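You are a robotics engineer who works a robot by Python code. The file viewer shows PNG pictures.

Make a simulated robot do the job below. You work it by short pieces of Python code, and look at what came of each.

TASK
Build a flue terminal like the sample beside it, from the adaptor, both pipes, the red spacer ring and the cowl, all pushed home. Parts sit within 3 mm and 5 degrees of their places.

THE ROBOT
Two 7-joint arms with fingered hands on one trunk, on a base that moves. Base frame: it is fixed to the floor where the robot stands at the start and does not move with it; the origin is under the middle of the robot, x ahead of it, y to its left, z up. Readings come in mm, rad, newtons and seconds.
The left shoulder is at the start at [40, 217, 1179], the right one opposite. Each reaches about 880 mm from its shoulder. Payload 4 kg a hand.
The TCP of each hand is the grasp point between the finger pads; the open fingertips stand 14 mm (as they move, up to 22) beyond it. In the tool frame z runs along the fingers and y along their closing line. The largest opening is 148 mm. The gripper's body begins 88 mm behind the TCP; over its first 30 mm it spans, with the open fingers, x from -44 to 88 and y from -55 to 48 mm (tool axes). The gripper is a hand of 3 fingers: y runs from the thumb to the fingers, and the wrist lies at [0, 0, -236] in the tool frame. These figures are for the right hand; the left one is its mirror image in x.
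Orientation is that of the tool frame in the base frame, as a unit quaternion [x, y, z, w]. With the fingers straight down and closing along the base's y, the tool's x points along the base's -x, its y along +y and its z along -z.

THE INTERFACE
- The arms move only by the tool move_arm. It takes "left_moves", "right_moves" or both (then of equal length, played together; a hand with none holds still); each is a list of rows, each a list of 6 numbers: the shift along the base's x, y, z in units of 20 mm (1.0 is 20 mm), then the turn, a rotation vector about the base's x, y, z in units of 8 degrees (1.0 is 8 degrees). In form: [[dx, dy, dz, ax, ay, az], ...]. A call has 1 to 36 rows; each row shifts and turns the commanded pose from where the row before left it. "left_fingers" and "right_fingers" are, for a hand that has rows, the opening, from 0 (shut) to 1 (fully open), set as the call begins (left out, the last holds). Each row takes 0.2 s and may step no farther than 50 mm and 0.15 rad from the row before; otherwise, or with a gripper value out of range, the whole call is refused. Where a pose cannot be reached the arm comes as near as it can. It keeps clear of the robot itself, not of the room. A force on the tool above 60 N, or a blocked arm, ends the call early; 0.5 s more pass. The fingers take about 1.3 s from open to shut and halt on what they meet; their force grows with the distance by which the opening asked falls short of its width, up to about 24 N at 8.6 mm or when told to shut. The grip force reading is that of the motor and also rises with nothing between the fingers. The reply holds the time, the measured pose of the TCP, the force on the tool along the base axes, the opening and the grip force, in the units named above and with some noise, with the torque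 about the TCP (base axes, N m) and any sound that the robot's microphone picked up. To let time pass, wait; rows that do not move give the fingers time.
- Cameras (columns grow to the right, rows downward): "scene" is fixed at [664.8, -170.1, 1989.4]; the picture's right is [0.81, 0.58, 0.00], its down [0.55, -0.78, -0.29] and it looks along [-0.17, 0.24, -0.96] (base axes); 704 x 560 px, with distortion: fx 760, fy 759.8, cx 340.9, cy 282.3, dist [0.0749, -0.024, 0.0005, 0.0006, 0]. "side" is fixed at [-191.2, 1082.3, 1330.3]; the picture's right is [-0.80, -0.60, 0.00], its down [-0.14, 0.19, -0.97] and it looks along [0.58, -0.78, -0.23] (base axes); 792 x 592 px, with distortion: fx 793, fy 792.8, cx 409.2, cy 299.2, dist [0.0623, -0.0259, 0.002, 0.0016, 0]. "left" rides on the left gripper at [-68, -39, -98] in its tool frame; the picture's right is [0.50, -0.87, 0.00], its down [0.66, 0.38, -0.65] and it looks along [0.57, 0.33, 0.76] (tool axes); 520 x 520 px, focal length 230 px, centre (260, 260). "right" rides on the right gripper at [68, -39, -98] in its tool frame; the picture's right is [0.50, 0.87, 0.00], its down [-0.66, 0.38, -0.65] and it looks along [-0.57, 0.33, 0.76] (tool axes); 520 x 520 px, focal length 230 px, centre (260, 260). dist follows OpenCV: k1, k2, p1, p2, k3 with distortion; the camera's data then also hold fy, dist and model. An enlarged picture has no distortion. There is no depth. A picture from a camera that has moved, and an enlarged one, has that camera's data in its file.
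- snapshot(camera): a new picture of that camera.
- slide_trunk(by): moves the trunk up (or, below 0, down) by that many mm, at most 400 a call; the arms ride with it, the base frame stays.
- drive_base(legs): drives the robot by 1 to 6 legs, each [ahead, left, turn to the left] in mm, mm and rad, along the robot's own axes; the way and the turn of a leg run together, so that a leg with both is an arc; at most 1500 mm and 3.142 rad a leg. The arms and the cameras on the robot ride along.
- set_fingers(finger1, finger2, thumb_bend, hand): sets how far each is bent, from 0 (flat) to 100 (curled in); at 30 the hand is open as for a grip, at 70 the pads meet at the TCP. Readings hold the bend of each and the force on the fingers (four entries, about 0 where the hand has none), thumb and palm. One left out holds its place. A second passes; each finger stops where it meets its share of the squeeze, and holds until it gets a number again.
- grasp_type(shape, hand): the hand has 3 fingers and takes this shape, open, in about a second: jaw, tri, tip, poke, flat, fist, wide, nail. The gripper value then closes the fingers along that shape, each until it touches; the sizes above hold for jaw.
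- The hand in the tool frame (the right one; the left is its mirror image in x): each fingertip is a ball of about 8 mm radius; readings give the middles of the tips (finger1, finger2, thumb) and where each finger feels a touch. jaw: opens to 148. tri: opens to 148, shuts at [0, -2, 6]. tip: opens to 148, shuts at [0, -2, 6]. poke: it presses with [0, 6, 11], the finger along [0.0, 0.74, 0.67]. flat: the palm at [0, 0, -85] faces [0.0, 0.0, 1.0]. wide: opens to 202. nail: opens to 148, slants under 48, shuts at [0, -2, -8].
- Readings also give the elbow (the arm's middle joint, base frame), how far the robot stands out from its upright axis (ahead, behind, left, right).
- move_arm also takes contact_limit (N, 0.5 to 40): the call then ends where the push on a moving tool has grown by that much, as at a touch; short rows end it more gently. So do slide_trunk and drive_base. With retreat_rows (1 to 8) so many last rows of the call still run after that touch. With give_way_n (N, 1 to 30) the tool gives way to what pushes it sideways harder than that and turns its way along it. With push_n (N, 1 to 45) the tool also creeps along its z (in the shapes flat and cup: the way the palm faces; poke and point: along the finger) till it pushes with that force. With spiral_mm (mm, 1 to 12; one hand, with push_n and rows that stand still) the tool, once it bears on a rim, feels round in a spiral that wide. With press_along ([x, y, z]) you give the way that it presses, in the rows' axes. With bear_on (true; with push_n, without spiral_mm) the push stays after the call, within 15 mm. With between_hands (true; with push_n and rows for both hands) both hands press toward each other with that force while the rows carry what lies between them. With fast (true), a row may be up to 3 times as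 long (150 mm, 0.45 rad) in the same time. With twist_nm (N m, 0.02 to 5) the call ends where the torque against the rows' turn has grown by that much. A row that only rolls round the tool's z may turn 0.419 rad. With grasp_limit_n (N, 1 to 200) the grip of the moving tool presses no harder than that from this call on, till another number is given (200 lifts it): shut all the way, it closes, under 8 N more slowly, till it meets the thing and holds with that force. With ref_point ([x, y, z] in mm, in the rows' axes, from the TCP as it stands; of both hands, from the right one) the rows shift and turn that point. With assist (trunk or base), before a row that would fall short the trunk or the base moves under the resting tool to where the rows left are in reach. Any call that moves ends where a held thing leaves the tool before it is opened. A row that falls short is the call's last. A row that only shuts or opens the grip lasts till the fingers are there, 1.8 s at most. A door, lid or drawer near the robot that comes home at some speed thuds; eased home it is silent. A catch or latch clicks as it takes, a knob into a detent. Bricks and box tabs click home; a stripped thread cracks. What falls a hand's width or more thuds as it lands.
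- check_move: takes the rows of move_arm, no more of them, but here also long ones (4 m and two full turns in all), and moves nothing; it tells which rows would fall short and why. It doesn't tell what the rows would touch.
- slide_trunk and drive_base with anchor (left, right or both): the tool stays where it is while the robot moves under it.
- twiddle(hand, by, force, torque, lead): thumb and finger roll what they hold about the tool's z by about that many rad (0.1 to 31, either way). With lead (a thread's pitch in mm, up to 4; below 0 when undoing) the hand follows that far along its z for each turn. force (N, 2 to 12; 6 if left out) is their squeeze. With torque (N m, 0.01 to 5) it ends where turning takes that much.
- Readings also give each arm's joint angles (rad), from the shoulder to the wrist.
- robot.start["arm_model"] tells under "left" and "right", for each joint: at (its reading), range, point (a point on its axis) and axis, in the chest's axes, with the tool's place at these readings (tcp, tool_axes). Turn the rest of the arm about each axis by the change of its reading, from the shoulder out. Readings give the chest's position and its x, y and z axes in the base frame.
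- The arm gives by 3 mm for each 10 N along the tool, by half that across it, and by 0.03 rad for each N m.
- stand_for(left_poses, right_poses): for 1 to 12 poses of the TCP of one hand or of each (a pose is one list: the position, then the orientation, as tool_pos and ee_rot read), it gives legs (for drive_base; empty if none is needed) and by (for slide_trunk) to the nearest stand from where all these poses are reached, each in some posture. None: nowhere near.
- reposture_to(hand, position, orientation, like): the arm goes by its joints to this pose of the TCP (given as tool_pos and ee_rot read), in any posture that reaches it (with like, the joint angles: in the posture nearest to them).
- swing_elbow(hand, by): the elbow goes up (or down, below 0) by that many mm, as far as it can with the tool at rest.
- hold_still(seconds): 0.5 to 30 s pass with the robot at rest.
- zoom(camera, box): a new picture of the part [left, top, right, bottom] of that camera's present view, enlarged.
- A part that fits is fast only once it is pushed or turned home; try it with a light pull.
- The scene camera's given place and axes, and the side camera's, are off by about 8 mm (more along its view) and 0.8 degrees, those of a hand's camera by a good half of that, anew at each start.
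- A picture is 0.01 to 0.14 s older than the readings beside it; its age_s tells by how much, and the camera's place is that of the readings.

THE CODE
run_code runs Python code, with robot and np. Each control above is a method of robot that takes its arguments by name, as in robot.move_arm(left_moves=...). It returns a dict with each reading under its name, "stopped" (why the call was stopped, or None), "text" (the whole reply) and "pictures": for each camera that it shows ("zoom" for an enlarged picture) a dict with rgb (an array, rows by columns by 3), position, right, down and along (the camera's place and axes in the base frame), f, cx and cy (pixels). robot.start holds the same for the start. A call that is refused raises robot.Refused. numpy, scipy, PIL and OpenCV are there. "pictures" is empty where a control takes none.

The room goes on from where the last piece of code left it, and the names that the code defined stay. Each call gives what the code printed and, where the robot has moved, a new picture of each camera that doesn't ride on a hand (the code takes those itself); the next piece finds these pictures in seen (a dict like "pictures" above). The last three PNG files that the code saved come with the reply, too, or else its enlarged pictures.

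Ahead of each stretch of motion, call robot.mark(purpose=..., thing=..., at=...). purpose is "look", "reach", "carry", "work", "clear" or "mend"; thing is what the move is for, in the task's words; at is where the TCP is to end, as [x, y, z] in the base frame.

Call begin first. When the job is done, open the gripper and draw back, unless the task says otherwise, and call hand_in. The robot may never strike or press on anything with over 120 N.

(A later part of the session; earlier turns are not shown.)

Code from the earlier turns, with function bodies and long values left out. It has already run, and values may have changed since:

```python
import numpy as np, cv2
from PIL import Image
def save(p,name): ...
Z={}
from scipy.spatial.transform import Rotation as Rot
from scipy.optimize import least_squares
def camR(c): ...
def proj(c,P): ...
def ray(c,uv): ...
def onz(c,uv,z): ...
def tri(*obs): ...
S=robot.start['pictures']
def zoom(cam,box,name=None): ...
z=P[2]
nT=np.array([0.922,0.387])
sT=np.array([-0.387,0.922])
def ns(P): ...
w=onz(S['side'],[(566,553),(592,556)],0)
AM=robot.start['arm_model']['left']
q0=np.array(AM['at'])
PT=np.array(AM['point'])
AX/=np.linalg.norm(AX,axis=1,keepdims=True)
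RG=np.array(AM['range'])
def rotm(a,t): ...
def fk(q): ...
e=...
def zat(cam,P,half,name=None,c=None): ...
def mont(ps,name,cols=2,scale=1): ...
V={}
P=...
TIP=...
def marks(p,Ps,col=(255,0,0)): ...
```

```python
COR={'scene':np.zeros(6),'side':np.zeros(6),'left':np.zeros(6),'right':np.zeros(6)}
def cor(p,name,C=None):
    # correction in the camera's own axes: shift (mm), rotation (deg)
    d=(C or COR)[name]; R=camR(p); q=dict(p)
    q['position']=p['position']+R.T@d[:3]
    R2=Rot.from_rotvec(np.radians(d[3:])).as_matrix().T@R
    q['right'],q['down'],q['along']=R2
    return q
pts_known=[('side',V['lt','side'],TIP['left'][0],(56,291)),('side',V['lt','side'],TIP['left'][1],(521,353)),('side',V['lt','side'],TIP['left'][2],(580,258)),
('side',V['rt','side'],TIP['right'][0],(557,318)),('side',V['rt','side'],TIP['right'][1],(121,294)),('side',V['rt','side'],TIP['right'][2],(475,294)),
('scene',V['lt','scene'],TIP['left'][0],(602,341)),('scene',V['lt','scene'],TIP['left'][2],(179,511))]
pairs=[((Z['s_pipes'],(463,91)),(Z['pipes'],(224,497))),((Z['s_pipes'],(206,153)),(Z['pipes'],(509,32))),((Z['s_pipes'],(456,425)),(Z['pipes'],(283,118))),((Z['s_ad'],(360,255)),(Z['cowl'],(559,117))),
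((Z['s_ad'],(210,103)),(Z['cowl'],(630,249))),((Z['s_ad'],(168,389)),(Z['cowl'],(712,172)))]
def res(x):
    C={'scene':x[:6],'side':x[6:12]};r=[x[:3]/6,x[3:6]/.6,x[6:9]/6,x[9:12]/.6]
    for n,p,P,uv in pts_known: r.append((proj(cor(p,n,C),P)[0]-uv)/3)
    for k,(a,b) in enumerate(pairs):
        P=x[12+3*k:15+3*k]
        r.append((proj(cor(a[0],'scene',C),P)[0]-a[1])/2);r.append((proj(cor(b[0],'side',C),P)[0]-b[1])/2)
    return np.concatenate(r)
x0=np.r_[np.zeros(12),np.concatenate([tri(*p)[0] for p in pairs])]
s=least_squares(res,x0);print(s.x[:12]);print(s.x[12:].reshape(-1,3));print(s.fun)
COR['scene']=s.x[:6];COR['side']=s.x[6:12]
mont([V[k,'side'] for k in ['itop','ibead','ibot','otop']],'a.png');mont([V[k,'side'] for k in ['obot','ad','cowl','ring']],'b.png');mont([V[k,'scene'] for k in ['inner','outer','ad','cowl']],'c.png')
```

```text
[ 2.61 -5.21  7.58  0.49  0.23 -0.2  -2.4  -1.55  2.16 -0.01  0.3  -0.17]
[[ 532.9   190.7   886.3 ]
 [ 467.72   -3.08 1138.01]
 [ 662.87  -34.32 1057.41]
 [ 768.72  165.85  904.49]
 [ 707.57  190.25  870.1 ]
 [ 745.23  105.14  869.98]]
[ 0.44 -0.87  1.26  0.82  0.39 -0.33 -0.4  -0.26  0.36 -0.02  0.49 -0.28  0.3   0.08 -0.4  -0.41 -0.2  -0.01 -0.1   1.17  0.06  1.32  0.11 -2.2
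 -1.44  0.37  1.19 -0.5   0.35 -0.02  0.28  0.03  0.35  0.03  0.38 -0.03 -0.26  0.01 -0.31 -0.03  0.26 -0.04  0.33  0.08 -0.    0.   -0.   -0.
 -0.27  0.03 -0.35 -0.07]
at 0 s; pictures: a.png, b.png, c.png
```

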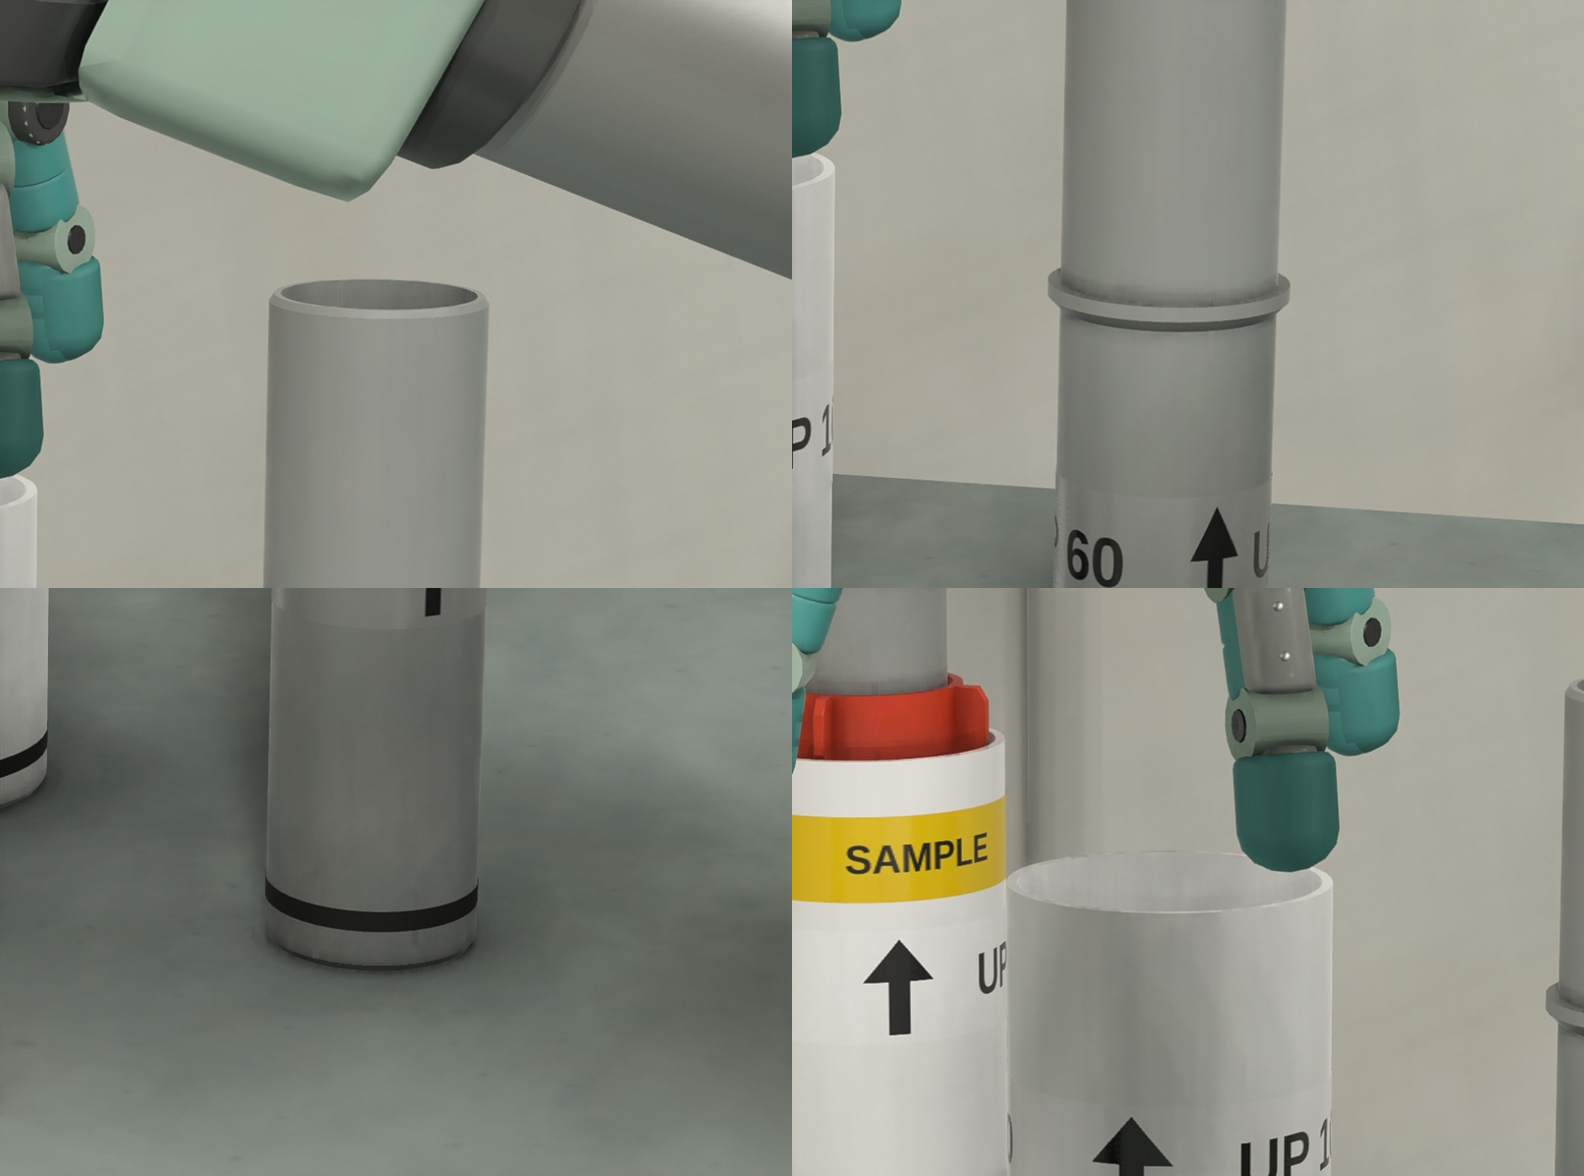

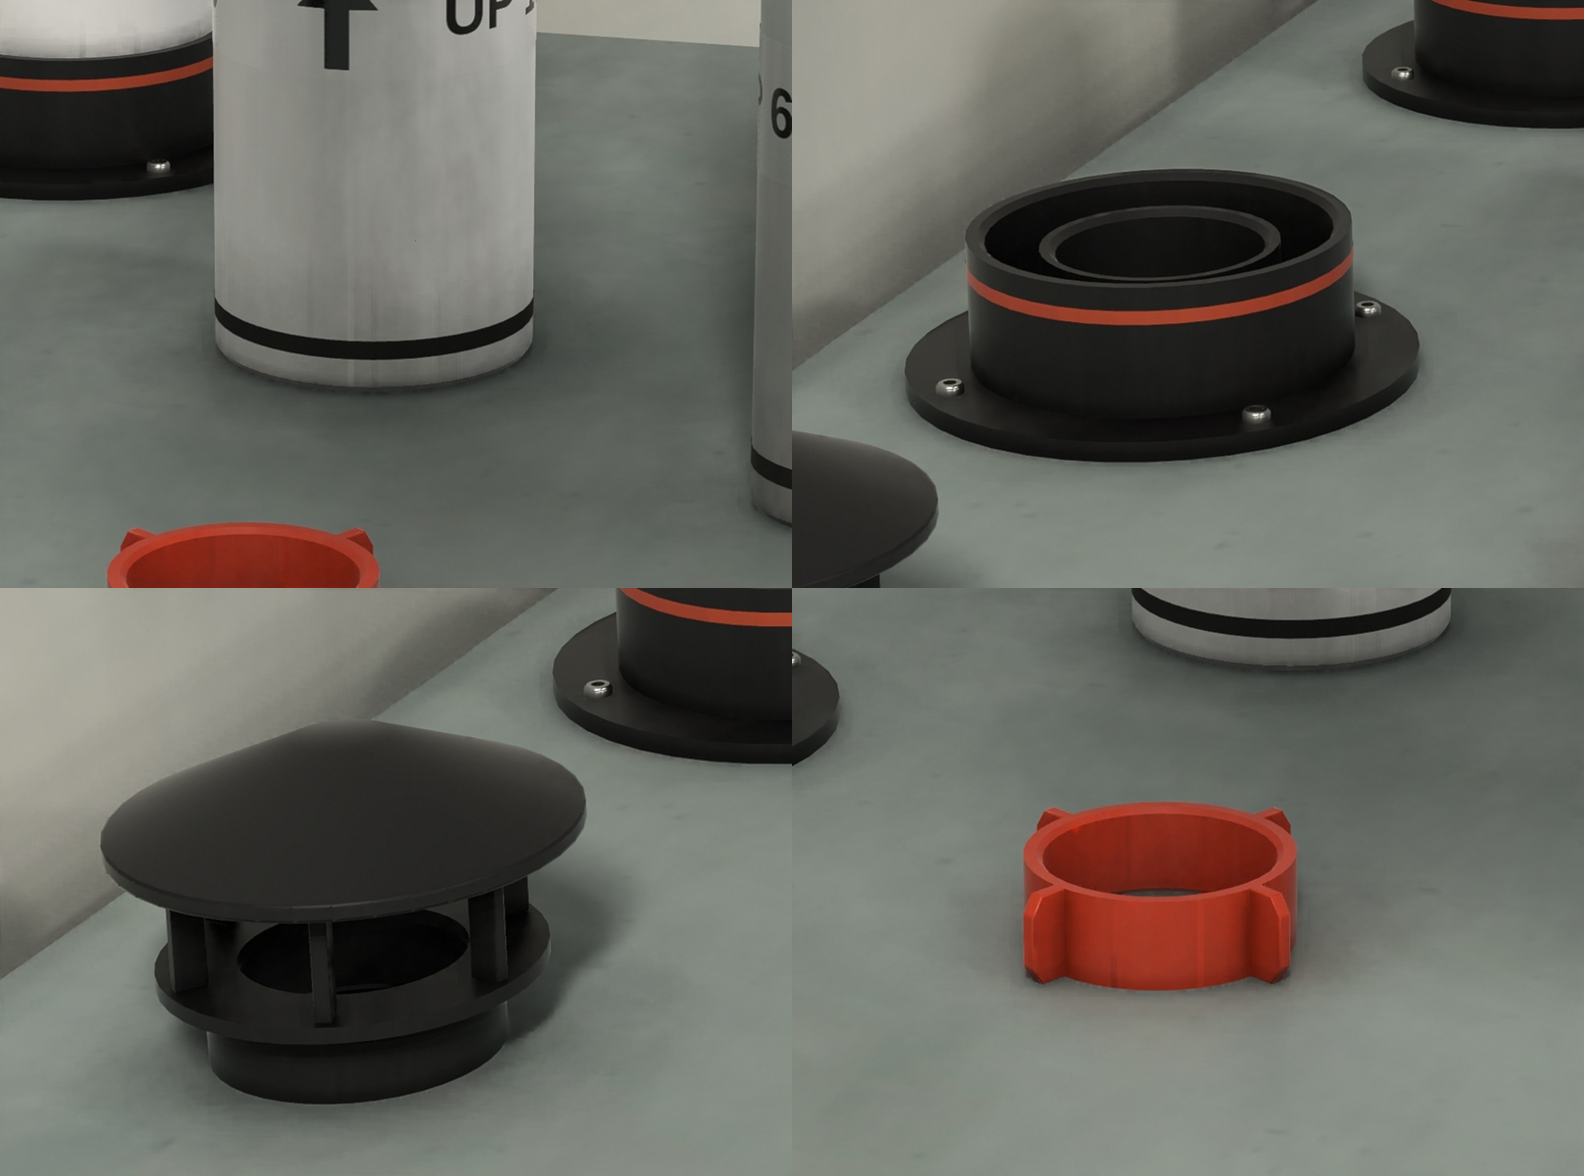

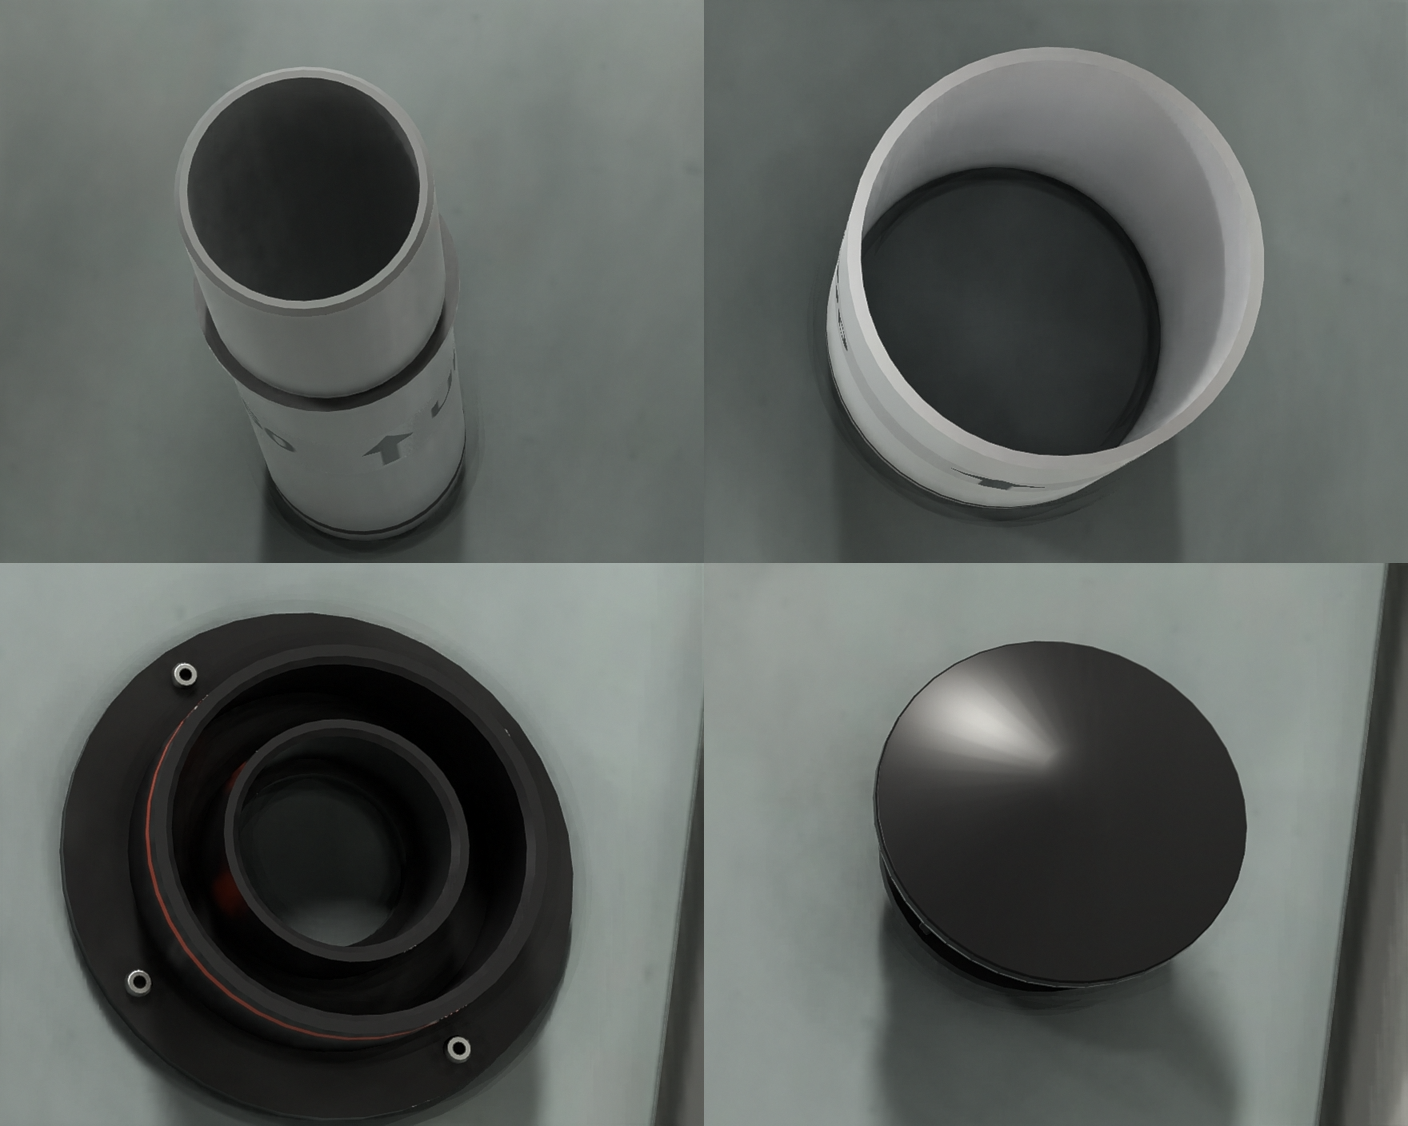

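```python
V['samp','side']=Z['samp_top']; V['sampb','side']=zat('side',(900,-200,900),66,c=S['side'])
par=dict(zt=860,ix=468,iy=-3,ox=663,oy=-34,rx=533,ry=191,ax=769,ay=166,cx=668,cy=411,
 iR=30,iRi=27,iH=280,bR=33,bH=190,oR=50,oRi=47,oH=200,rR=36,rRi=31,rH=26,aR=56,aH=45,aiR=35,aiH=40,fR=76,fH=6,hR=55,hH=55,hH0=52,dR=45,dH=24,dH0=20,kR=35,oL=12,iL=12,aL=36)
# (view, obj, height par or None for a silhouette, radius par, points)
F=[(('itop','side'),'i','iH','iRi',[(281,296),(477,297),(378,310)]),
(('itop','side'),'i',None,'iR',[(269,320),(489,320),(264,580),(480,580)]),
(('ibead','side'),'i',None,'iR',[(275,5),(494,5),(270,250),(487,250),(266,400),(481,400)]),
(('ibead','side'),'i',None,'bR',[(257,293),(498,295)]),
(('ibead','side'),'i','bH','bR',[(378,311)]),
(('ibot','side'),'i',None,'iR',[(272,20),(486,20),(266,280),(479,280)]),
(('ibot','side'),'i','iL','iR',[(372,344)]),
(('ibot','side'),'i',1.5,'iR',[(372,378)]),
(('otop','side'),'o','oH','oR',[(216,294),(541,298),(378,324),(378,263)]),
(('obot','side'),'o',None,'oR',[(214,20),(537,20),(215,290),(534,290)]),
(('obot','side'),'o','oL','oR',[(374,359)]),
(('obot','side'),'o',1.5,'oR',[(374,388)]),
(('ad','side'),'a','aH','aR',[(173,233),(560,220),(366,169),(366,286)]),
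(('ad','side'),'a','aL','aR',[(340,309)]),
(('ad','side'),'a','aiH','aiR',[(247,249),(488,238),(370,206)]),
(('ad','side'),'a','fH','fR',[(114,365),(627,343),(340,444)]),
(('ad','side'),'a',0,'fR',[(340,461)]),
(('cowl','side'),'c','hH','hR',[(101,255),(586,210),(320,320)]),
(('cowl','side'),'c','hH0','hR',[(320,333)]),
(('cowl','side'),'c','dH','dR',[(155,382),(551,358),(340,440)]),
(('cowl','side'),'c','dH0','dR',[(340,456)]),
(('cowl','side'),'c',None,'kR',[(208,465),(506,440)]),
(('cowl','side'),'c',0,'kR',[(335,516)]),
(('ring','side'),'r','rH','rR',[(232,270),(505,265),(372,214),(372,313)]),
(('ring','side'),'r',0,'rR',[(372,402)]),
(('inner','scene'),'i','iH','iRi',[(187,188),(420,188),(304,77),(303,300)]),
(('inner','scene'),'i','iL','iR',[(362,535)]),
(('inner','scene'),'i','bH','bR',[(335,411)]),
(('outer','scene'),'o','oH','oR',[(560,260),(350,46),(142,250)]),
(('outer','scene'),'o','oH','oRi',[(360,455),(157,250)]),
(('outer','scene'),'o',0,'oRi',[(295,167),(457,320)]),
(('ad','scene'),'a','aH','aR',[(340,82),(547,290),(158,262),(365,468)]),
(('ad','scene'),'a','aiH','aiR',[(345,157),(224,268),(469,290),(350,399)]),
(('ad','scene'),'a','fH','fR',[(310,50),(573,320)]),
(('ad','scene'),'a',0,'fR',[(61,285),(330,556)]),
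(('cowl','scene'),'c','hH','hR',[(340,78),(174,230),(542,262),(370,418)]),
(('ringz','scene'),'r','rH','rR',[(350,57),(556,250),(149,255),(350,443)]),
(('ringz','scene'),'r',0,'rR',[(345,481)]),
]
V['ringz','scene']=Z['ring_s']
TH=np.linspace(0,2*np.pi,361)
def circ(c,z,r,th=TH): return np.c_[c[0]+r*np.cos(th),c[1]+r*np.sin(th),np.full(len(th),z)]
def circ_res(cam,c,z,r,uv):
    uv=np.atleast_2d(uv).astype(float)
    g=lambda u:np.linalg.norm(onz(cam,u,z)[:,:2]-c,axis=1)-r
    f=g(uv);gx=g(uv+[.5,0])-g(uv-[.5,0]);gy=g(uv+[0,.5])-g(uv-[0,.5])
    return f/np.hypot(gx,gy)
def sil_res(cam,c,r,uv):
    d=ray(cam,uv);h=d[:,:2]/np.linalg.norm(d[:,:2],axis=1,keepdims=True);w=np.array(c)-cam['position'][:2]
    dist=np.abs(h[:,0]*w[1]-h[:,1]*w[0]); rng=(h@w)/np.linalg.norm(d[:,:2],axis=1)
    return (dist-r)*cam['f']/rng
keys=list(par)
def unpack(x): return {'scene':x[:6],'side':x[6:12]},dict(zip(keys,x[12:]))
def res(x,F=F,w=1.2):
    C,p=unpack(x);r=[x[:3]/6,x[3:6]/.6,x[6:9]/6,x[9:12]/.6]
    for n,pp,P,uv in pts_known: r.append((proj(cor(pp,n,C),P)[0]-uv)/3)
    for v,o,h,rr,uv in F:
        cam=cor(V[v],v[1],C);c=np.array([p[o+'x'],p[o+'y']])
        if h is None: r.append(sil_res(cam,c,p[rr],uv)/w)
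        else: r.append(circ_res(cam,c,p['zt']+(p[h] if isinstance(h,str) else h),p[rr],uv)/w)
    r.append((x[12:]-np.array(list(par.values())))/100)
    return np.concatenate(r)
s=least_squares(res,np.r_[np.zeros(12),list(par.values())],loss='soft_l1')
C,p=unpack(s.x);print(C);cov=np.linalg.inv(s.jac.T@s.jac);sd=np.sqrt(np.diag(cov))
print({k:(round(v,1),round(e,1)) for (k,v),e in zip(p.items(),sd[12:])});print(s.fun[:-len(keys)])
COR.update(C);PAR=p
```

```text
{'scene': array([-0.74, -9.51, 16.72,  0.36,  0.47, -0.08]), 'side': array([-1.94, -2.4 ,  0.83, -0.07,  0.27, -0.2 ])}
{'zt': (np.float64(862.3), np.float64(1.3)), 'ix': (np.float64(466.4), np.float64(0.8)), 'iy': (np.float64(-0.6), np.float64(1.2)), 'ox': (np.float64(660.8), np.float64(1.5)), 'oy': (np.float64(-31.5), np.float64(1.1)), 'rx': (np.float64(532.2), np.float64(0.8)), 'ry': (np.float64(192.5), np.float64(0.7)), 'ax': (np.float64(767.4), np.float64(1.6)), 'ay': (np.float64(167.8), np.float64(0.9)), 'cx': (np.float64(666.6), np.float64(1.1)), 'cy': (np.float64(415.7), np.float64(1.1)), 'iR': (np.float64(29.5), np.float64(0.1)), 'iRi': (np.float64(26.4), np.float64(0.2)), 'iH': (np.float64(276.0), np.float64(1.1)), 'bR': (np.float64(32.8), np.float64(0.2)), 'bH': (np.float64(190.4), np.float64(0.8)), 'oR': (np.float64(49.4), np.float64(0.2)), 'oRi': (np.float64(46.2), np.float64(0.3)), 'oH': (np.float64(195.1), np.float64(0.8)), 'rR': (np.float64(34.9), np.float64(0.2)), 'rRi': (np.float64(31.0), np.float64(100.0)), 'rH': (np.float64(23.5), np.float64(0.3)), 'aR': (np.float64(54.8), np.float64(0.3)), 'aH': (np.float64(44.5), np.float64(0.4)), 'aiR': (np.float64(34.5), np.float64(0.2)), 'aiH': (np.float64(39.0), np.float64(0.5)), 'fR': (np.float64(73.8), np.float64(0.3)), 'fH': (np.float64(5.1), np.float64(0.4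)), 'hR': (np.float64(55.0), np.float64(0.3)), 'hH': (np.float64(56.8), np.float64(0.5)), 'hH0': (np.float64(53.7), np.float64(0.5)), 'dR': (np.float64(45.4), np.float64(0.4)), 'dH': (np.float64(23.4), np.float64(0.5)), 'dH0': (np.float64(19.6), np.float64(0.4)), 'kR': (np.float64(34.3), np.float64(0.4)), 'oL': (np.float64(10.5), np.float64(0.5)), 'iL': (np.float64(11.5), np.float64(0.4)), 'aL': (np.float64(37.8), np.float64(0.4))}
[-0.12 -1.58  2.79  0.61  0.79 -0.13 -0.32 -0.4   0.14 -0.11  0.45 -0.34  0.45 -0.02 -0.51 -0.34 -0.23 -0.07 -0.16  1.06  0.13  1.07  0.15 -2.42
 -0.98 -0.08  0.5  -0.13  0.72 -0.9  -0.3   0.03  0.07 -0.35 -0.48 -0.25 -0.42 -0.37  0.28  0.34 -0.7  -0.44  0.4  -0.01  0.08  0.13  0.54  1.22
 -0.05 -0.11 -1.01  0.25 -0.9  -0.9  -0.35  0.35  0.45 -0.04  0.    0.38  1.38  1.18  0.06  0.24 -0.    0.14 -0.53  0.59 -0.1  -0.05  0.11 -0.29
  0.14  0.84  0.2  -0.   -0.84  1.97 -0.43  0.    0.96 -1.28  0.21  0.83 -0.09 -0.15 -0.65  0.13  0.49  0.06  0.03 -0.29  0.28  0.02  0.08 -0.16
  0.32  0.07 -0.92  0.2   0.62 -0.09 -0.38 -1.23 -0.43 -0.77  0.58 -0.43  0.87  0.51  0.09  0.17 -0.52 -0.11 -1.4  -0.04 -0.17 -0.4   0.01  0.56
  0.06 -0.5 ]
at 0 s; pictures: 035_zoom.png
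```

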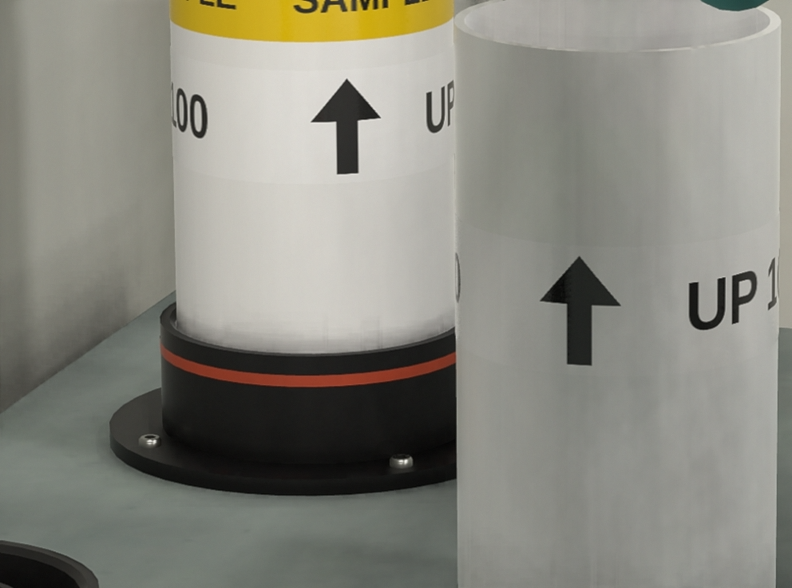

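```python
def toolRT(r,h): return Rot.from_quat(r[h+'_ee_rot']).as_matrix(),np.array(r[h+'_tool_pos'],float)
ER={'left':np.array([[-.866,.5,0],[.866,.5,0],[0,-1,0]]),'right':np.array([[.866,.5,0],[-.866,.5,0],[0,-1,0]])}
def disc(r,h,k,cam,g):
    R,T=toolRT(r,h);er=ER[h][k];et=np.cross([0,0,1],er)
    tip=np.array(r[h+'_fingertips'][k],float); tip=er*(tip@er)+[0,0,tip[2]]
    if np.allclose(r[h+'_bend'],30,atol=.2): tip=er*82.2+[0,0,6.1]
    c=tip+er*g[0]+np.array([0,0,-g[1]])
    sgn=np.sign((R.T@(cam['position']-T)-c)@et)
    return R@(c+sgn*g[2]*et)+T
st=robot.start
DISC=[('side',V['lt','side'],st,'left',0,(69,215)),('side',V['lt','side'],st,'left',1,(478,267)),('side',V['lt','side'],st,'left',2,(595,185)),
('side',V['rt','side'],st,'right',1,(142,243)),('side',V['rt','side'],st,'right',0,(528,264)),('side',V['rt','side'],st,'right',2,(498,232)),
('scene',V['lt','scene'],st,'left',0,(592,325)),('scene',V['lt','scene'],st,'left',2,(214,478))]
pts_known=[pts_known[i] for i in (0,1,2,6,7)]+[('side',V['rt','side'],TIP['right'][2],(475,293))]
par.update(g0=0,g1=17,g2=10,sx=900,sy=-170,s_o=215,s_r=232,s_k=275,s_d=295,s_h=330)
F2=[(('sampb','side'),'s','fH','fR',[(110,437),(310,481)]),(('sampb','side'),'s',0,'fR',[(310,495)]),(('sampb','side'),'s',None,'aR',[(162,400)]),
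(('sampb','side'),'s','aL','aR',[(310,376)]),(('sampb','side'),'s',None,'oR',[(171,20),(177,320)]),
(('samp','side'),'s','s_o','oR',[(370,422)]),(('samp','side'),'s',None,'oR',[(501,430),(246,470)]),(('samp','side'),'s','s_r','rR',[(390,365)]),(('samp','side'),'s',None,'iR',[(448,300)]),
(('samp','side'),'s','s_k','kR',[(390,259)]),(('samp','side'),'s','s_d','dR',[(400,205)]),(('samp','side'),'s','s_h','hR',[(300,115)]),(('samp','side'),'s',None,'hR',[(223,99),(514,100)]),(('samp','side'),'s',None,'dR',[(251,188),(488,190)])]
keys=list(par)
def res(x,w=1.2):
    C,p=unpack(x);r=[x[:3]/[5,5,10],x[3:6]/.55,x[6:9]/[5,5,10],x[9:12]/.55]
    for n,pp,P,uv in pts_known: r.append((proj(cor(pp,n,C),P)[0]-uv)/4)
    for n,pp,rd,h,k,uv in DISC: r.append((proj(cor(pp,n,C),disc(rd,h,k,pp,[p['g0'],p['g1'],p['g2']]))[0]-uv)/2)
    for v,o,h,rr,uv in F+F2:
        cam=cor(V[v],v[1],C);c=np.array([p[o+'x'],p[o+'y']])
        if h is None: r.append(sil_res(cam,c,p[rr],uv)/w)
        else: r.append(circ_res(cam,c,p['zt']+(p[h] if isinstance(h,str) else h),p[rr],uv)/w)
    r.append((x[12:]-np.array(list(par.values())))/100)
    return np.concatenate(r)
s=least_squares(res,np.r_[np.zeros(12),list(par.values())],loss='soft_l1')
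C,p=unpack(s.x);print(C);cov=np.linalg.inv(s.jac.T@s.jac);sd=np.sqrt(np.diag(cov))
print(' '.join(f'{k}={v:.1f}({e:.1f})' for (k,v),e in zip(p.items(),sd[12:])));print(s.fun[:-len(keys)])
COR.update(C);PAR=p
print(ns(onz(cor(Z['tr_s'],'scene'),[(412,0),(340,245),(248,562)],p['zt'])))
print(onz(cor(Z['tr_s'],'scene'),[(205,36),(250,65),(278,98),(282,125),(270,170),(170,290),(125,327),(85,335),(55,328),(0,300),(25,279)],1051))
```

```text
{'scene': array([ 0.09, -6.79, 10.27,  0.38,  0.41, -0.19]), 'side': array([ 0.3 , -1.46, -4.64, -0.02,  0.16, -0.26])}
zt=860.8(1.5) ix=467.8(0.8) iy=-3.3(1.2) ox=663.4(1.6) oy=-33.9(1.0) rx=533.4(0.8) ry=191.2(0.6) ax=770.2(1.7) ay=166.9(0.7) cx=668.1(1.0) cy=416.2(1.2) iR=29.7(0.2) iRi=26.6(0.2) iH=277.7(1.2) bR=33.0(0.3) bH=191.6(0.9) oR=49.7(0.2) oRi=46.5(0.3) oH=196.4(0.8) rR=35.2(0.2) rRi=31.0(100.0) rH=23.6(0.3) aR=55.2(0.3) aH=44.7(0.4) aiR=34.7(0.2) aiH=39.3(0.5) fR=74.3(0.3) fH=5.1(0.3) hR=55.4(0.3) hH=56.9(0.5) hH0=53.7(0.5) dR=45.5(0.3) dH=23.2(0.5) dH0=19.4(0.4) kR=34.6(0.3) oL=10.7(0.4) iL=11.6(0.4) aL=37.8(0.4) g0=-4.3(0.4) g1=20.1(0.6) g2=8.3(0.3) sx=885.4(2.6) sy=-146.7(1.4) s_o=203.5(0.9) s_r=222.8(1.0) s_k=263.2(1.1) s_d=284.8(1.2) s_h=318.9(1.3)
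[ 0.02 -1.36  1.03  0.69  0.75 -0.35  0.06 -0.29 -0.46 -0.03  0.3  -0.47  0.72  0.24 -0.86 -0.04 -0.39  0.39 -1.13 -0.51  0.6  -1.05 -0.18 -0.3
 -0.2   0.38  0.8  -0.64 -0.15  0.25  0.   -0.02  0.2  -0.45  0.06  0.18 -0.17  0.52  0.69  0.04  0.7  -0.93 -0.47  0.18  0.   -0.3  -0.45 -0.1
 -0.48 -0.32  0.31  0.33 -0.61 -0.43  0.42 -0.   -0.02  0.3   0.33  1.48 -0.03 -0.37 -0.72  0.23 -0.73 -0.79 -0.22  0.47  0.43  0.2   0.    0.07
  1.32  0.99  0.16  0.31 -0.57  0.19 -0.58  0.59 -0.21 -0.11  0.09 -0.1  -0.07  0.82  0.18 -0.   -0.37  2.54 -0.38  0.    0.54 -1.26  0.9   0.81
 -0.13 -0.08 -0.57  0.34  0.44  0.11  0.01 -0.28  0.19  0.01  0.24 -0.13  0.38  0.12 -1.02  0.31  0.46 -0.19 -0.49 -1.39 -0.55 -0.77  0.57 -0.45
  0.88  0.5  -0.02  0.09 -0.65 -0.22 -1.66  0.12 -0.08 -0.43 -0.03  0.52  0.06 -0.46  1.53 -0.46 -0.6   0.5   0.76 -0.64 -0.39  0.    0.14 -0.14
  0.   -0.2   0.    0.    0.   -0.07  0.34 -0.22 -0.42]
[[ 265.18  338.03]
 [ 265.86    9.29]
 [ 267.76 -349.58]]
[[  64.9   162.85 1051.  ]
 [ 122.1   163.62 1051.  ]
 [ 167.67  151.26 1051.  ]
 [ 189.47  130.67 1051.  ]
 [ 210.59   86.71 1051.  ]
 [ 213.54  -61.1  1051.  ]
 [ 203.98 -112.01 1051.  ]
 [ 179.75 -138.82 1051.  ]
 [ 153.2  -149.68 1051.  ]
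 [  94.07 -158.99 1051.  ]
 [  98.39 -130.63 1051.  ]]
at 0 s; pictures: none, as the robot has not moved
```

```python
def Rdown(yaw): return Rot.from_euler('z',yaw,degrees=True).as_matrix()@np.diag([-1.,1,-1])
def ik(q,P,R,it=60,null=0.15):
    q=q.copy();mid=RG.mean(1);half=(RG[:,1]-RG[:,0])/2
    for k in range(it):
        p,Rm,pts,axs=fk(q)
        e=np.r_[(P-p)/300,Rot.from_matrix(R@Rm.T).as_rotvec()]
        J=np.vstack([np.cross(axs,p-pts).T/300,axs.T])
        Ji=J.T@np.linalg.inv(J@J.T+1e-4*np.eye(6))
        u=(q-mid)/half; g=-(u**5)/half
        dq=Ji@e+(np.eye(7)-Ji@J)@g*null*(k<it-5)
        n=np.abs(dq).max(); 
        if n>.3:dq*=.3/n
        q=np.clip(q+dq,RG[:,0],RG[:,1])
    p,Rm,_,_=fk(q)
    return q,np.linalg.norm(p-P),np.linalg.norm(Rot.from_matrix(R@Rm.T).as_rotvec())
WP=[('o',663,-34,1038),('ad',770,167,1110),('ad',770,167,1040),('i+',468,-3,1200),('i',468,-3,1118),('i++',520,30,1337),('ad++',770,167,1337),('ad',770,167,1120),('r',533,191,883),('ad',770,167,1190),('ad',770,167,1080),('c',668,416,916),('ad',770,167,1220)]
def trial(th,n,s_,tz,dyaw=0,verbose=False):
    b=n*nT+s_*sT;Rb=Rot.from_euler('z',th,degrees=True).as_matrix();c=np.r_[b,1179+tz]+Rb@[3,0,0]
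    q=q0.copy();worst=9;out=[]
    for w in WP:
        q,e,er=ik(q,Rb.T@(np.array(w[1:])-c),Rb.T@Rdown(th+dyaw),it=40,null=.5)
        m=np.minimum(q-RG[:,0],RG[:,1]-q); m[3]=min(q[3]-.5,RG[3,1]-q[3])
        mm=m.min() if e<1 else -e/100
        if mm<worst: worst=mm;ww=(w[0],int(m.argmin()))
        if verbose: print(w,q,round(e,1),'elbow',Rb@fk(q)[2][3]+c)
    return worst,ww
for th in [-35,-45,-55,-65]:
    ph=np.radians(22.8-th);sup=128*abs(np.cos(ph))+71*abs(np.sin(ph))+87
    n=266-sup-35
    for s_ in [-30,0,30,60,90]:
        print(th,round(n),s_,[(tz,)+tuple((round(float(a),2),b) for a,b in [trial(th,n,s_,tz,30)]) for tz in [90,140]])
```

```text
-35 16 -30 [(90, (-14.13, ('ad', 3))), (140, (-0.05, ('ad++', 3)))]
-35 16 0 [(90, (-14.24, ('ad', 3))), (140, (-0.05, ('ad++', 3)))]
-35 16 30 [(90, (-13.94, ('ad', 3))), (140, (-13.98, ('ad', 3)))]
-35 16 60 [(90, (-0.63, ('ad++', 3))), (140, (-8.96, ('ad', 3)))]
-35 16 90 [(90, (-0.74, ('ad++', 3))), (140, (-13.62, ('ad', 3)))]
-45 30 -30 [(90, (0.06, ('i', 3))), (140, (0.02, ('i', 3)))]
-45 30 0 [(90, (-0.01, ('ad++', 3))), (140, (0.1, ('i', 3)))]
-45 30 30 [(90, (-0.04, ('ad++', 3))), (140, (0.19, ('ad++', 3)))]
-45 30 60 [(90, (-14.04, ('ad', 3))), (140, (0.01, ('ad++', 3)))]
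-45 30 90 [(90, (-14.18, ('ad', 3))), (140, (-14.17, ('ad', 3)))]
-55 48 -30 [(90, (-0.29, ('i', 3))), (140, (-0.47, ('i', 3)))]
-55 48 0 [(90, (-0.05, ('i', 3))), (140, (-0.14, ('i', 3)))]
-55 48 30 [(90, (-0.06, ('ad++', 2))), (140, (0.0, ('ad++', 2)))]
-55 48 60 [(90, (0.0, ('ad++', 2))), (140, (0.11, ('ad++', 2)))]
-55 48 90 [(90, (0.0, ('ad++', 3))), (140, (0.19, ('ad++', 2)))]
-65 68 -30 [(90, (-0.69, ('i', 3))), (140, (-0.94, ('i', 3)))]
-65 68 0 [(90, (-0.49, ('i', 3))), (140, (-0.7, ('i', 3)))]
-65 68 30 [(90, (-0.25, ('i', 3))), (140, (-0.42, ('i', 3)))]
-65 68 60 [(90, (0.01, ('i', 3))), (140, (-0.12, ('i', 3)))]
-65 68 90 [(90, (0.09, ('i', 3))), (140, (-0.35, ('ad++', 0)))]
at 0 s; pictures: none, as the robot has not moved
```

```python
for th in [-44,-48,-52]:
    ph=np.radians(22.8-th);sup=128*abs(np.cos(ph))+71*abs(np.sin(ph))+87
    n=266-sup-30
    print(th,round(n),[(s_,)+tuple((round(float(a),2),b) for a,b in [trial(th,n,s_,150,30)]) for s_ in [15,30,45,60,75]])
print(trial(-48,41,48,150,30,True))
print(RG.T)
print(onz(cor(Z['ring_s'],'scene'),[(166,82),(516,73),(541,411),(172,435)],PAR['zt']+23.6)-[PAR['rx'],PAR['ry'],0])
fn=onz(cor(Z['ring_s'],'scene'),[(166,82),(516,73),(541,411),(172,435)],PAR['zt']+23.6)-[PAR['rx'],PAR['ry'],0]
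print(np.degrees(np.arctan2(fn[:,1],fn[:,0])))
```

```text
-44 33 [(15, (0.15, ('i', 3))), (30, (0.19, ('i', 3))), (45, (0.18, ('ad++', 3))), (60, (0.09, ('ad++', 3))), (75, (-0.02, ('ad++', 3)))]
-48 40 [(15, (0.08, ('i', 3))), (30, (0.13, ('i', 3))), (45, (0.17, ('i', 3))), (60, (0.22, ('i', 3))), (75, (0.2, ('ad++', 3)))]
-52 47 [(15, (0.02, ('i', 3))), (30, (0.06, ('i', 3))), (45, (0.11, ('i', 3))), (60, (0.15, ('i', 3))), (75, (0.2, ('i', 3)))]
('o', 663, -34, 1038) [ 1.54  1.05 -1.71  1.55 -2.09  1.69 -1.06] 0.0 elbow [ 569.51  225.34 1319.46]
('ad', 770, 167, 1110) [ 1.72  1.34 -1.72  1.22 -2.16  1.92 -1.79] 0.0 elbow [ 540.56  326.38 1342.17]
('ad', 770, 167, 1040) [ 1.47  1.33 -1.62  1.2  -2.06  1.7  -1.7 ] 0.0 elbow [ 541.93  323.17 1316.4 ]
('i+', 468, -3, 1200) [ 1.95  1.12 -1.63  2.27 -1.96  2.07 -0.58] 0.0 elbow [ 557.18  259.   1396.73]
('i', 468, -3, 1118) [ 1.74  1.15 -1.69  2.33 -2.09  1.88 -0.47] 0.0 elbow [ 562.23  260.12 1356.51]
('i++', 520, 30, 1337) [ 2.43  1.1  -1.85  1.93 -1.98  2.44 -1.13] 0.0 elbow [ 526.51  289.11 1468.25]
('ad++', 770, 167, 1337) [ 2.44  1.04 -2.28  0.83 -2.28  2.45 -2.31] 0.0 elbow [ 529.69  270.39 1474.71]
('ad', 770, 167, 1120) [ 1.77  1.34 -1.76  1.22 -2.17  1.95 -1.81] 0.0 elbow [ 540.48  326.07 1347.17]
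('r', 533, 191, 883) [ 0.77  1.54 -1.57  2.06 -2.32  1.06 -0.65] 0.0 elbow [ 495.88  399.24 1301.32]
('ad', 770, 167, 1190) [ 1.99  1.3  -1.83  1.17 -2.29  2.18 -1.95] 0.0 elbow [ 541.11  318.81 1374.56]
('ad', 770, 167, 1080) [ 1.61  1.34 -1.68  1.22 -2.12  1.83 -1.75] 0.0 elbow [ 540.88  326.15 1331.08]
('c', 668, 416, 916) [ 0.76  1.71 -1.67  1.31 -1.35  0.88 -1.89] 0.0 elbow [ 466.2   434.4  1344.02]
('ad', 770, 167, 1220) [ 2.12  1.27 -1.92  1.13 -2.31  2.25 -2.02] 0.0 elbow [ 540.64  313.26 1392.03]
(np.float64(0.17835291934429343), ('i', 3))
[[-1.15 -0.4  -2.57  0.03 -2.86 -2.86 -3.  ]
 [ 2.97  2.57  2.57  2.51  2.86  2.86  3.  ]]
[[-43.5    6.2  884.43]
 [  5.1   43.19 884.43]
 [ 42.76  -5.5  884.43]
 [ -6.22 -45.97 884.43]]
[171.88  83.27  -7.33 -97.71]
at 0 s; pictures: none, as the robot has not moved
```

```python
def show(r,h='left'):
    print('stopped',r['stopped'],'t',r['time'])
    print({k[len(h)+1:]:r[k] for k in r if k.startswith(h+'_')})
    print('chest',r['chest position'],r['robot x, y, heading'],r['trunk travel left (down, up)'])
    for l in r['text'].split('\n'):
        if not l.startswith(('left_','right_','time','chest','robot x','trunk travel','stands out')): print('  >',l)
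robot.mark(purpose='reach',thing='outer pipe',at=[663,-34,1038])
r=robot.slide_trunk(by=150);show(r)
r=robot.drive_base(legs=[[-16.8,72.4,float(np.radians(-48))]]);show(r)
last=r
```

```text
stopped None t 2.5
{'tool_pos': [427.4, 290.5, 1318.0], 'ee_rot': [0.0, 1.0, 0.0, -0.001], 'ft_force': [-0.2, -0.1, 0.1], 'moment': [-0.02, 0.0, 0.01], 'finger_gap': 147.6, 'finger_force': 0.0, 'shape': 'jaw', 'bend': [30.0, 30.0, 30.0], 'finger forces': [0.0, 0.0, 0.0, 0.0, 0.0, 0.0], 'fingertips': [[-71.5, 41.4, 6.5], [70.8, 41.5, 6.1], [0.3, -82.3, 6.8]], 'joint angles': [2.138, 0.918, -1.616, 1.806, -2.037, 2.396, -1.529], 'elbow': [248.1, 489.7, 1458.9]}
chest [4.4, 0.1, 1328.0] [-3.9, 2.5, -0.007] [-500.0, 6.0]
stopped None t 5.2
{'tool_pos': [515.7, -49.2, 1318.6], 'ee_rot': [0.407, 0.914, 0.0, -0.001], 'ft_force': [-0.4, -0.7, -1.0], 'moment': [0.0, 0.0, -0.01], 'finger_gap': 147.6, 'finger_force': 0.2, 'shape': 'jaw', 'bend': [30.0, 30.0, 30.0], 'finger forces': [0.0, 0.0, 0.0, 0.1, 0.1, 0.1], 'fingertips': [[-71.5, 41.4, 6.5], [70.8, 41.5, 6.1], [0.3, -82.3, 6.8]], 'joint angles': [2.14, 0.916, -1.616, 1.805, -2.037, 2.398, -1.531], 'elbow': [545.0, 216.3, 1460.9]}
chest [17.1, 67.1, 1327.3] [9.9, 72.4, -0.839] [-499.0, 7.0]
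at 5 s; pictures: scene, side
```

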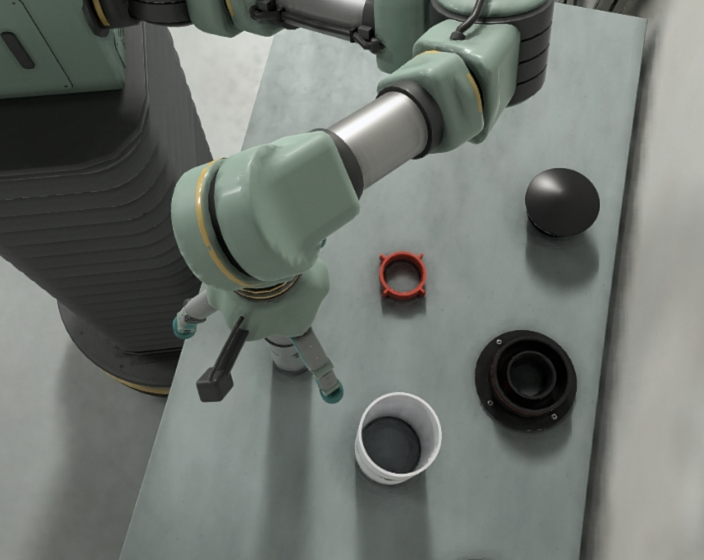

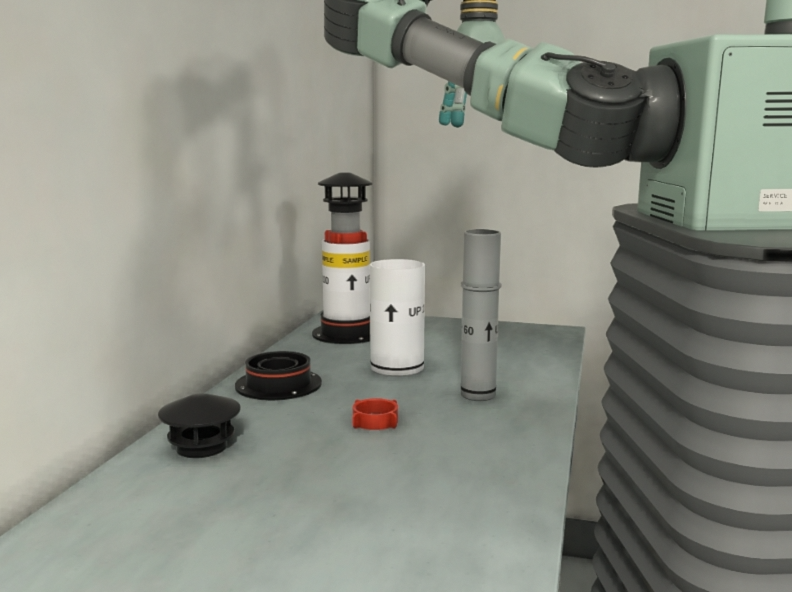

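```python
def yawof(r,h='left'):
    R,_=toolRT(r,h);M=R@np.diag([-1.,1,-1]);return np.degrees(np.arctan2(M[1,0],M[0,0]))
print(yawof(last))
def chk(wps,r=None):
    r=r or last;p=np.array(r['left_tool_pos']);y=yawof(r);rows=[]
    for w in wps:
        rows.append([float(a) for a in np.r_[(np.array(w[:3])-p)/20,0,0,(w[3]-y)/8]]);p=np.array(w[:3]);y=w[3]
    print(robot.check_move(left_moves=rows)['text'])
Y=-22
chk([(663,-34,1110,Y),(663,-34,1038,Y),(663,-34,1105,Y),(770,167,1105,Y),(770,167,1040,Y),(770,167,1110,Y),(600,70,1190,Y),(468,-3,1180,Y),(468,-3,1118,Y),(500,20,1200,Y),(620,85,1340,Y),(770,167,1340,Y),(770,167,1120,Y),(770,167,1190,Y),(533,191,1100,Y),(533,191,883,Y),(533,191,1100,Y),(770,167,1190,Y),(770,167,1080,Y),(770,167,1190,Y),(668,416,1100,Y),(668,416,916,Y),(668,416,1200,Y),(770,167,1220,Y),(770,167,1180,Y)])
r1=last;T1=np.array(r1['left_tool_pos'])
V['lt1','scene']=zat('scene',T1,105,'a.png',c=cor(seen['scene'],'scene'))
V['lt1','side']=zat('side',T1,66,'b.png',c=seen['side'])
V['h1','left']=robot.snapshot(camera='left')['pictures']['left'];mont([V['h1','left']],'c.png',1,2)
```

```text
-48.00642304319333
Traceback (most recent call last):
  File "code15", line 11, in <module>
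    chk([(663,-34,1110,Y),(663,-34,1038,Y),(663,-34,1105,Y),(770,167,1105,Y),(770,167,1040,Y),(770,167,1110,Y),(600,70,1190,Y),(468,-3,1180,Y),(468,-3,1118,Y),(500,20,1200,Y),(620,85,1340,Y),(770,167,1340,Y),(770,167,1120,Y),(770,167,1190,Y),(533,191,1100,Y),(533,191,883,Y),(533,191,1100,Y),(770,167,1190,Y),(770,167,1080,Y),(770,167,1190,Y),(668,416,1100,Y),(668,416,916,Y),(668,416,1200,Y),(770,167,1220,Y),(770,167,1180,Y)])
    ~~~^^^^^^^^^^^^^^^^^^^^^^^^^^^^^^^^^^^^^^^^^^^^^^^^^^^^^^^^^^^^^^^^^^^^^^^^^^^^^^^^^^^^^^^^^^^^^^^^^^^^^^^^^^^^^^^^^^^^^^^^^^^^^^^^^^^^^^^^^^^^^^^^^^^^^^^^^^^^^^^^^^^^^^^^^^^^^^^^^^^^^^^^^^^^^^^^^^^^^^^^^^^^^^^^^^^^^^^^^^^^^^^^^^^^^^^^^^^^^^^^^^^^^^^^^^^^^^^^^^^^^^^^^^^^^^^^^^^^^^^^^^^^^^^^^^^^^^^^^^^^^^^^^^^^^^^^^^^^^^^^^^^^^^^^^^^^^^^^^^^^^^^^^^^^^^^^^^^^^^^^^^^^^^^^^^^^^^^^^^^^^^^^^^^^^^^^^^^^^^^^^^^^^^^^^^^^^^^^^^^^^
  File "code15", line 9, in chk
    print(robot.check_move(left_moves=rows)['text'])
          ~~~~~~~~~~~~~~~~^^^^^^^^^^^^^^^^^
Refused: row 24 goes too far
at 5 s; pictures: scene, side
```

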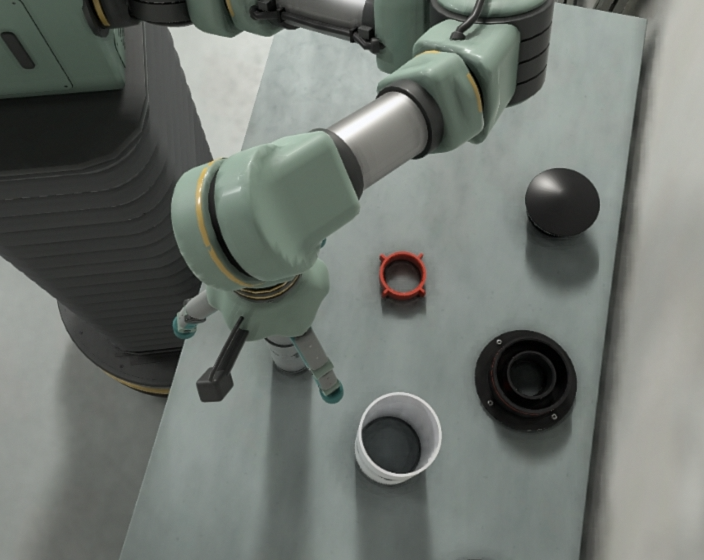

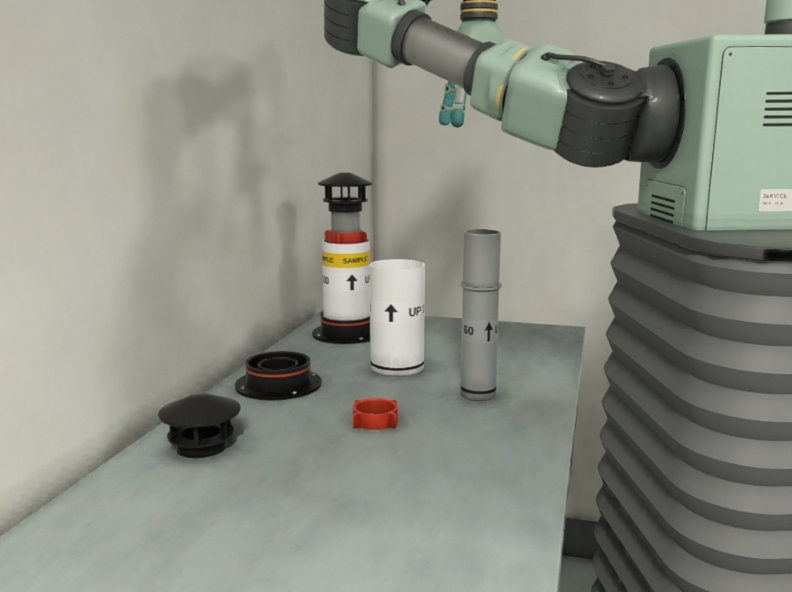

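```python
for Y in [-48,-22]:
  chk([(663,-34,1110,Y),(663,-34,1038,Y),(663,-34,1105,Y),(770,167,1105,Y),(770,167,1040,Y),(770,167,1110,Y),(600,70,1190,Y),(468,-3,1180,Y),(468,-3,1118,Y),(500,20,1200,Y),(620,85,1340,Y),(770,167,1340,Y),(770,167,1120,Y),(770,167,1190,Y)])
  chk([(770,167,1190,Y),(533,191,1100,Y),(533,191,883,Y),(533,191,1100,Y),(770,167,1190,Y),(770,167,1080,Y),(770,167,1190,Y),(668,416,1100,Y),(668,416,916,Y),(668,416,1200,Y),(770,167,1220,Y),(770,167,1180,Y)])
r1=last;T1=np.array(r1['left_tool_pos'])
V['lt1','scene']=zat('scene',T1,105,'a.png',c=cor(seen['scene'],'scene'))
V['lt1','side']=zat('side',T1,66,'b.png',c=seen['side'])
V['h1','left']=robot.snapshot(camera='left')['pictures']['left'];mont([V['h1','left']],'c.png',1,2)
```

```text
every row is in reach
left fingertips at the last pose, as now bent (base frame): [[847.0, 142.0, 1185.0], [752.0, 247.0, 1185.0], [708.0, 112.0, 1185.0]]
every row is in reach
left fingertips at the last pose, as now bent (base frame): [[847.0, 142.0, 1175.0], [752.0, 247.0, 1175.0], [708.0, 112.0, 1175.0]]
every row is in reach
left fingertips at the last pose, as now bent (base frame): [[850.0, 179.0, 1185.0], [719.0, 232.0, 1185.0], [739.0, 91.0, 1185.0]]
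every row is in reach
left fingertips at the last pose, as now bent (base frame): [[850.0, 179.0, 1175.0], [719.0, 232.0, 1175.0], [739.0, 91.0, 1175.0]]
at 5 s; pictures: scene, side, a.png, b.png, c.png
```

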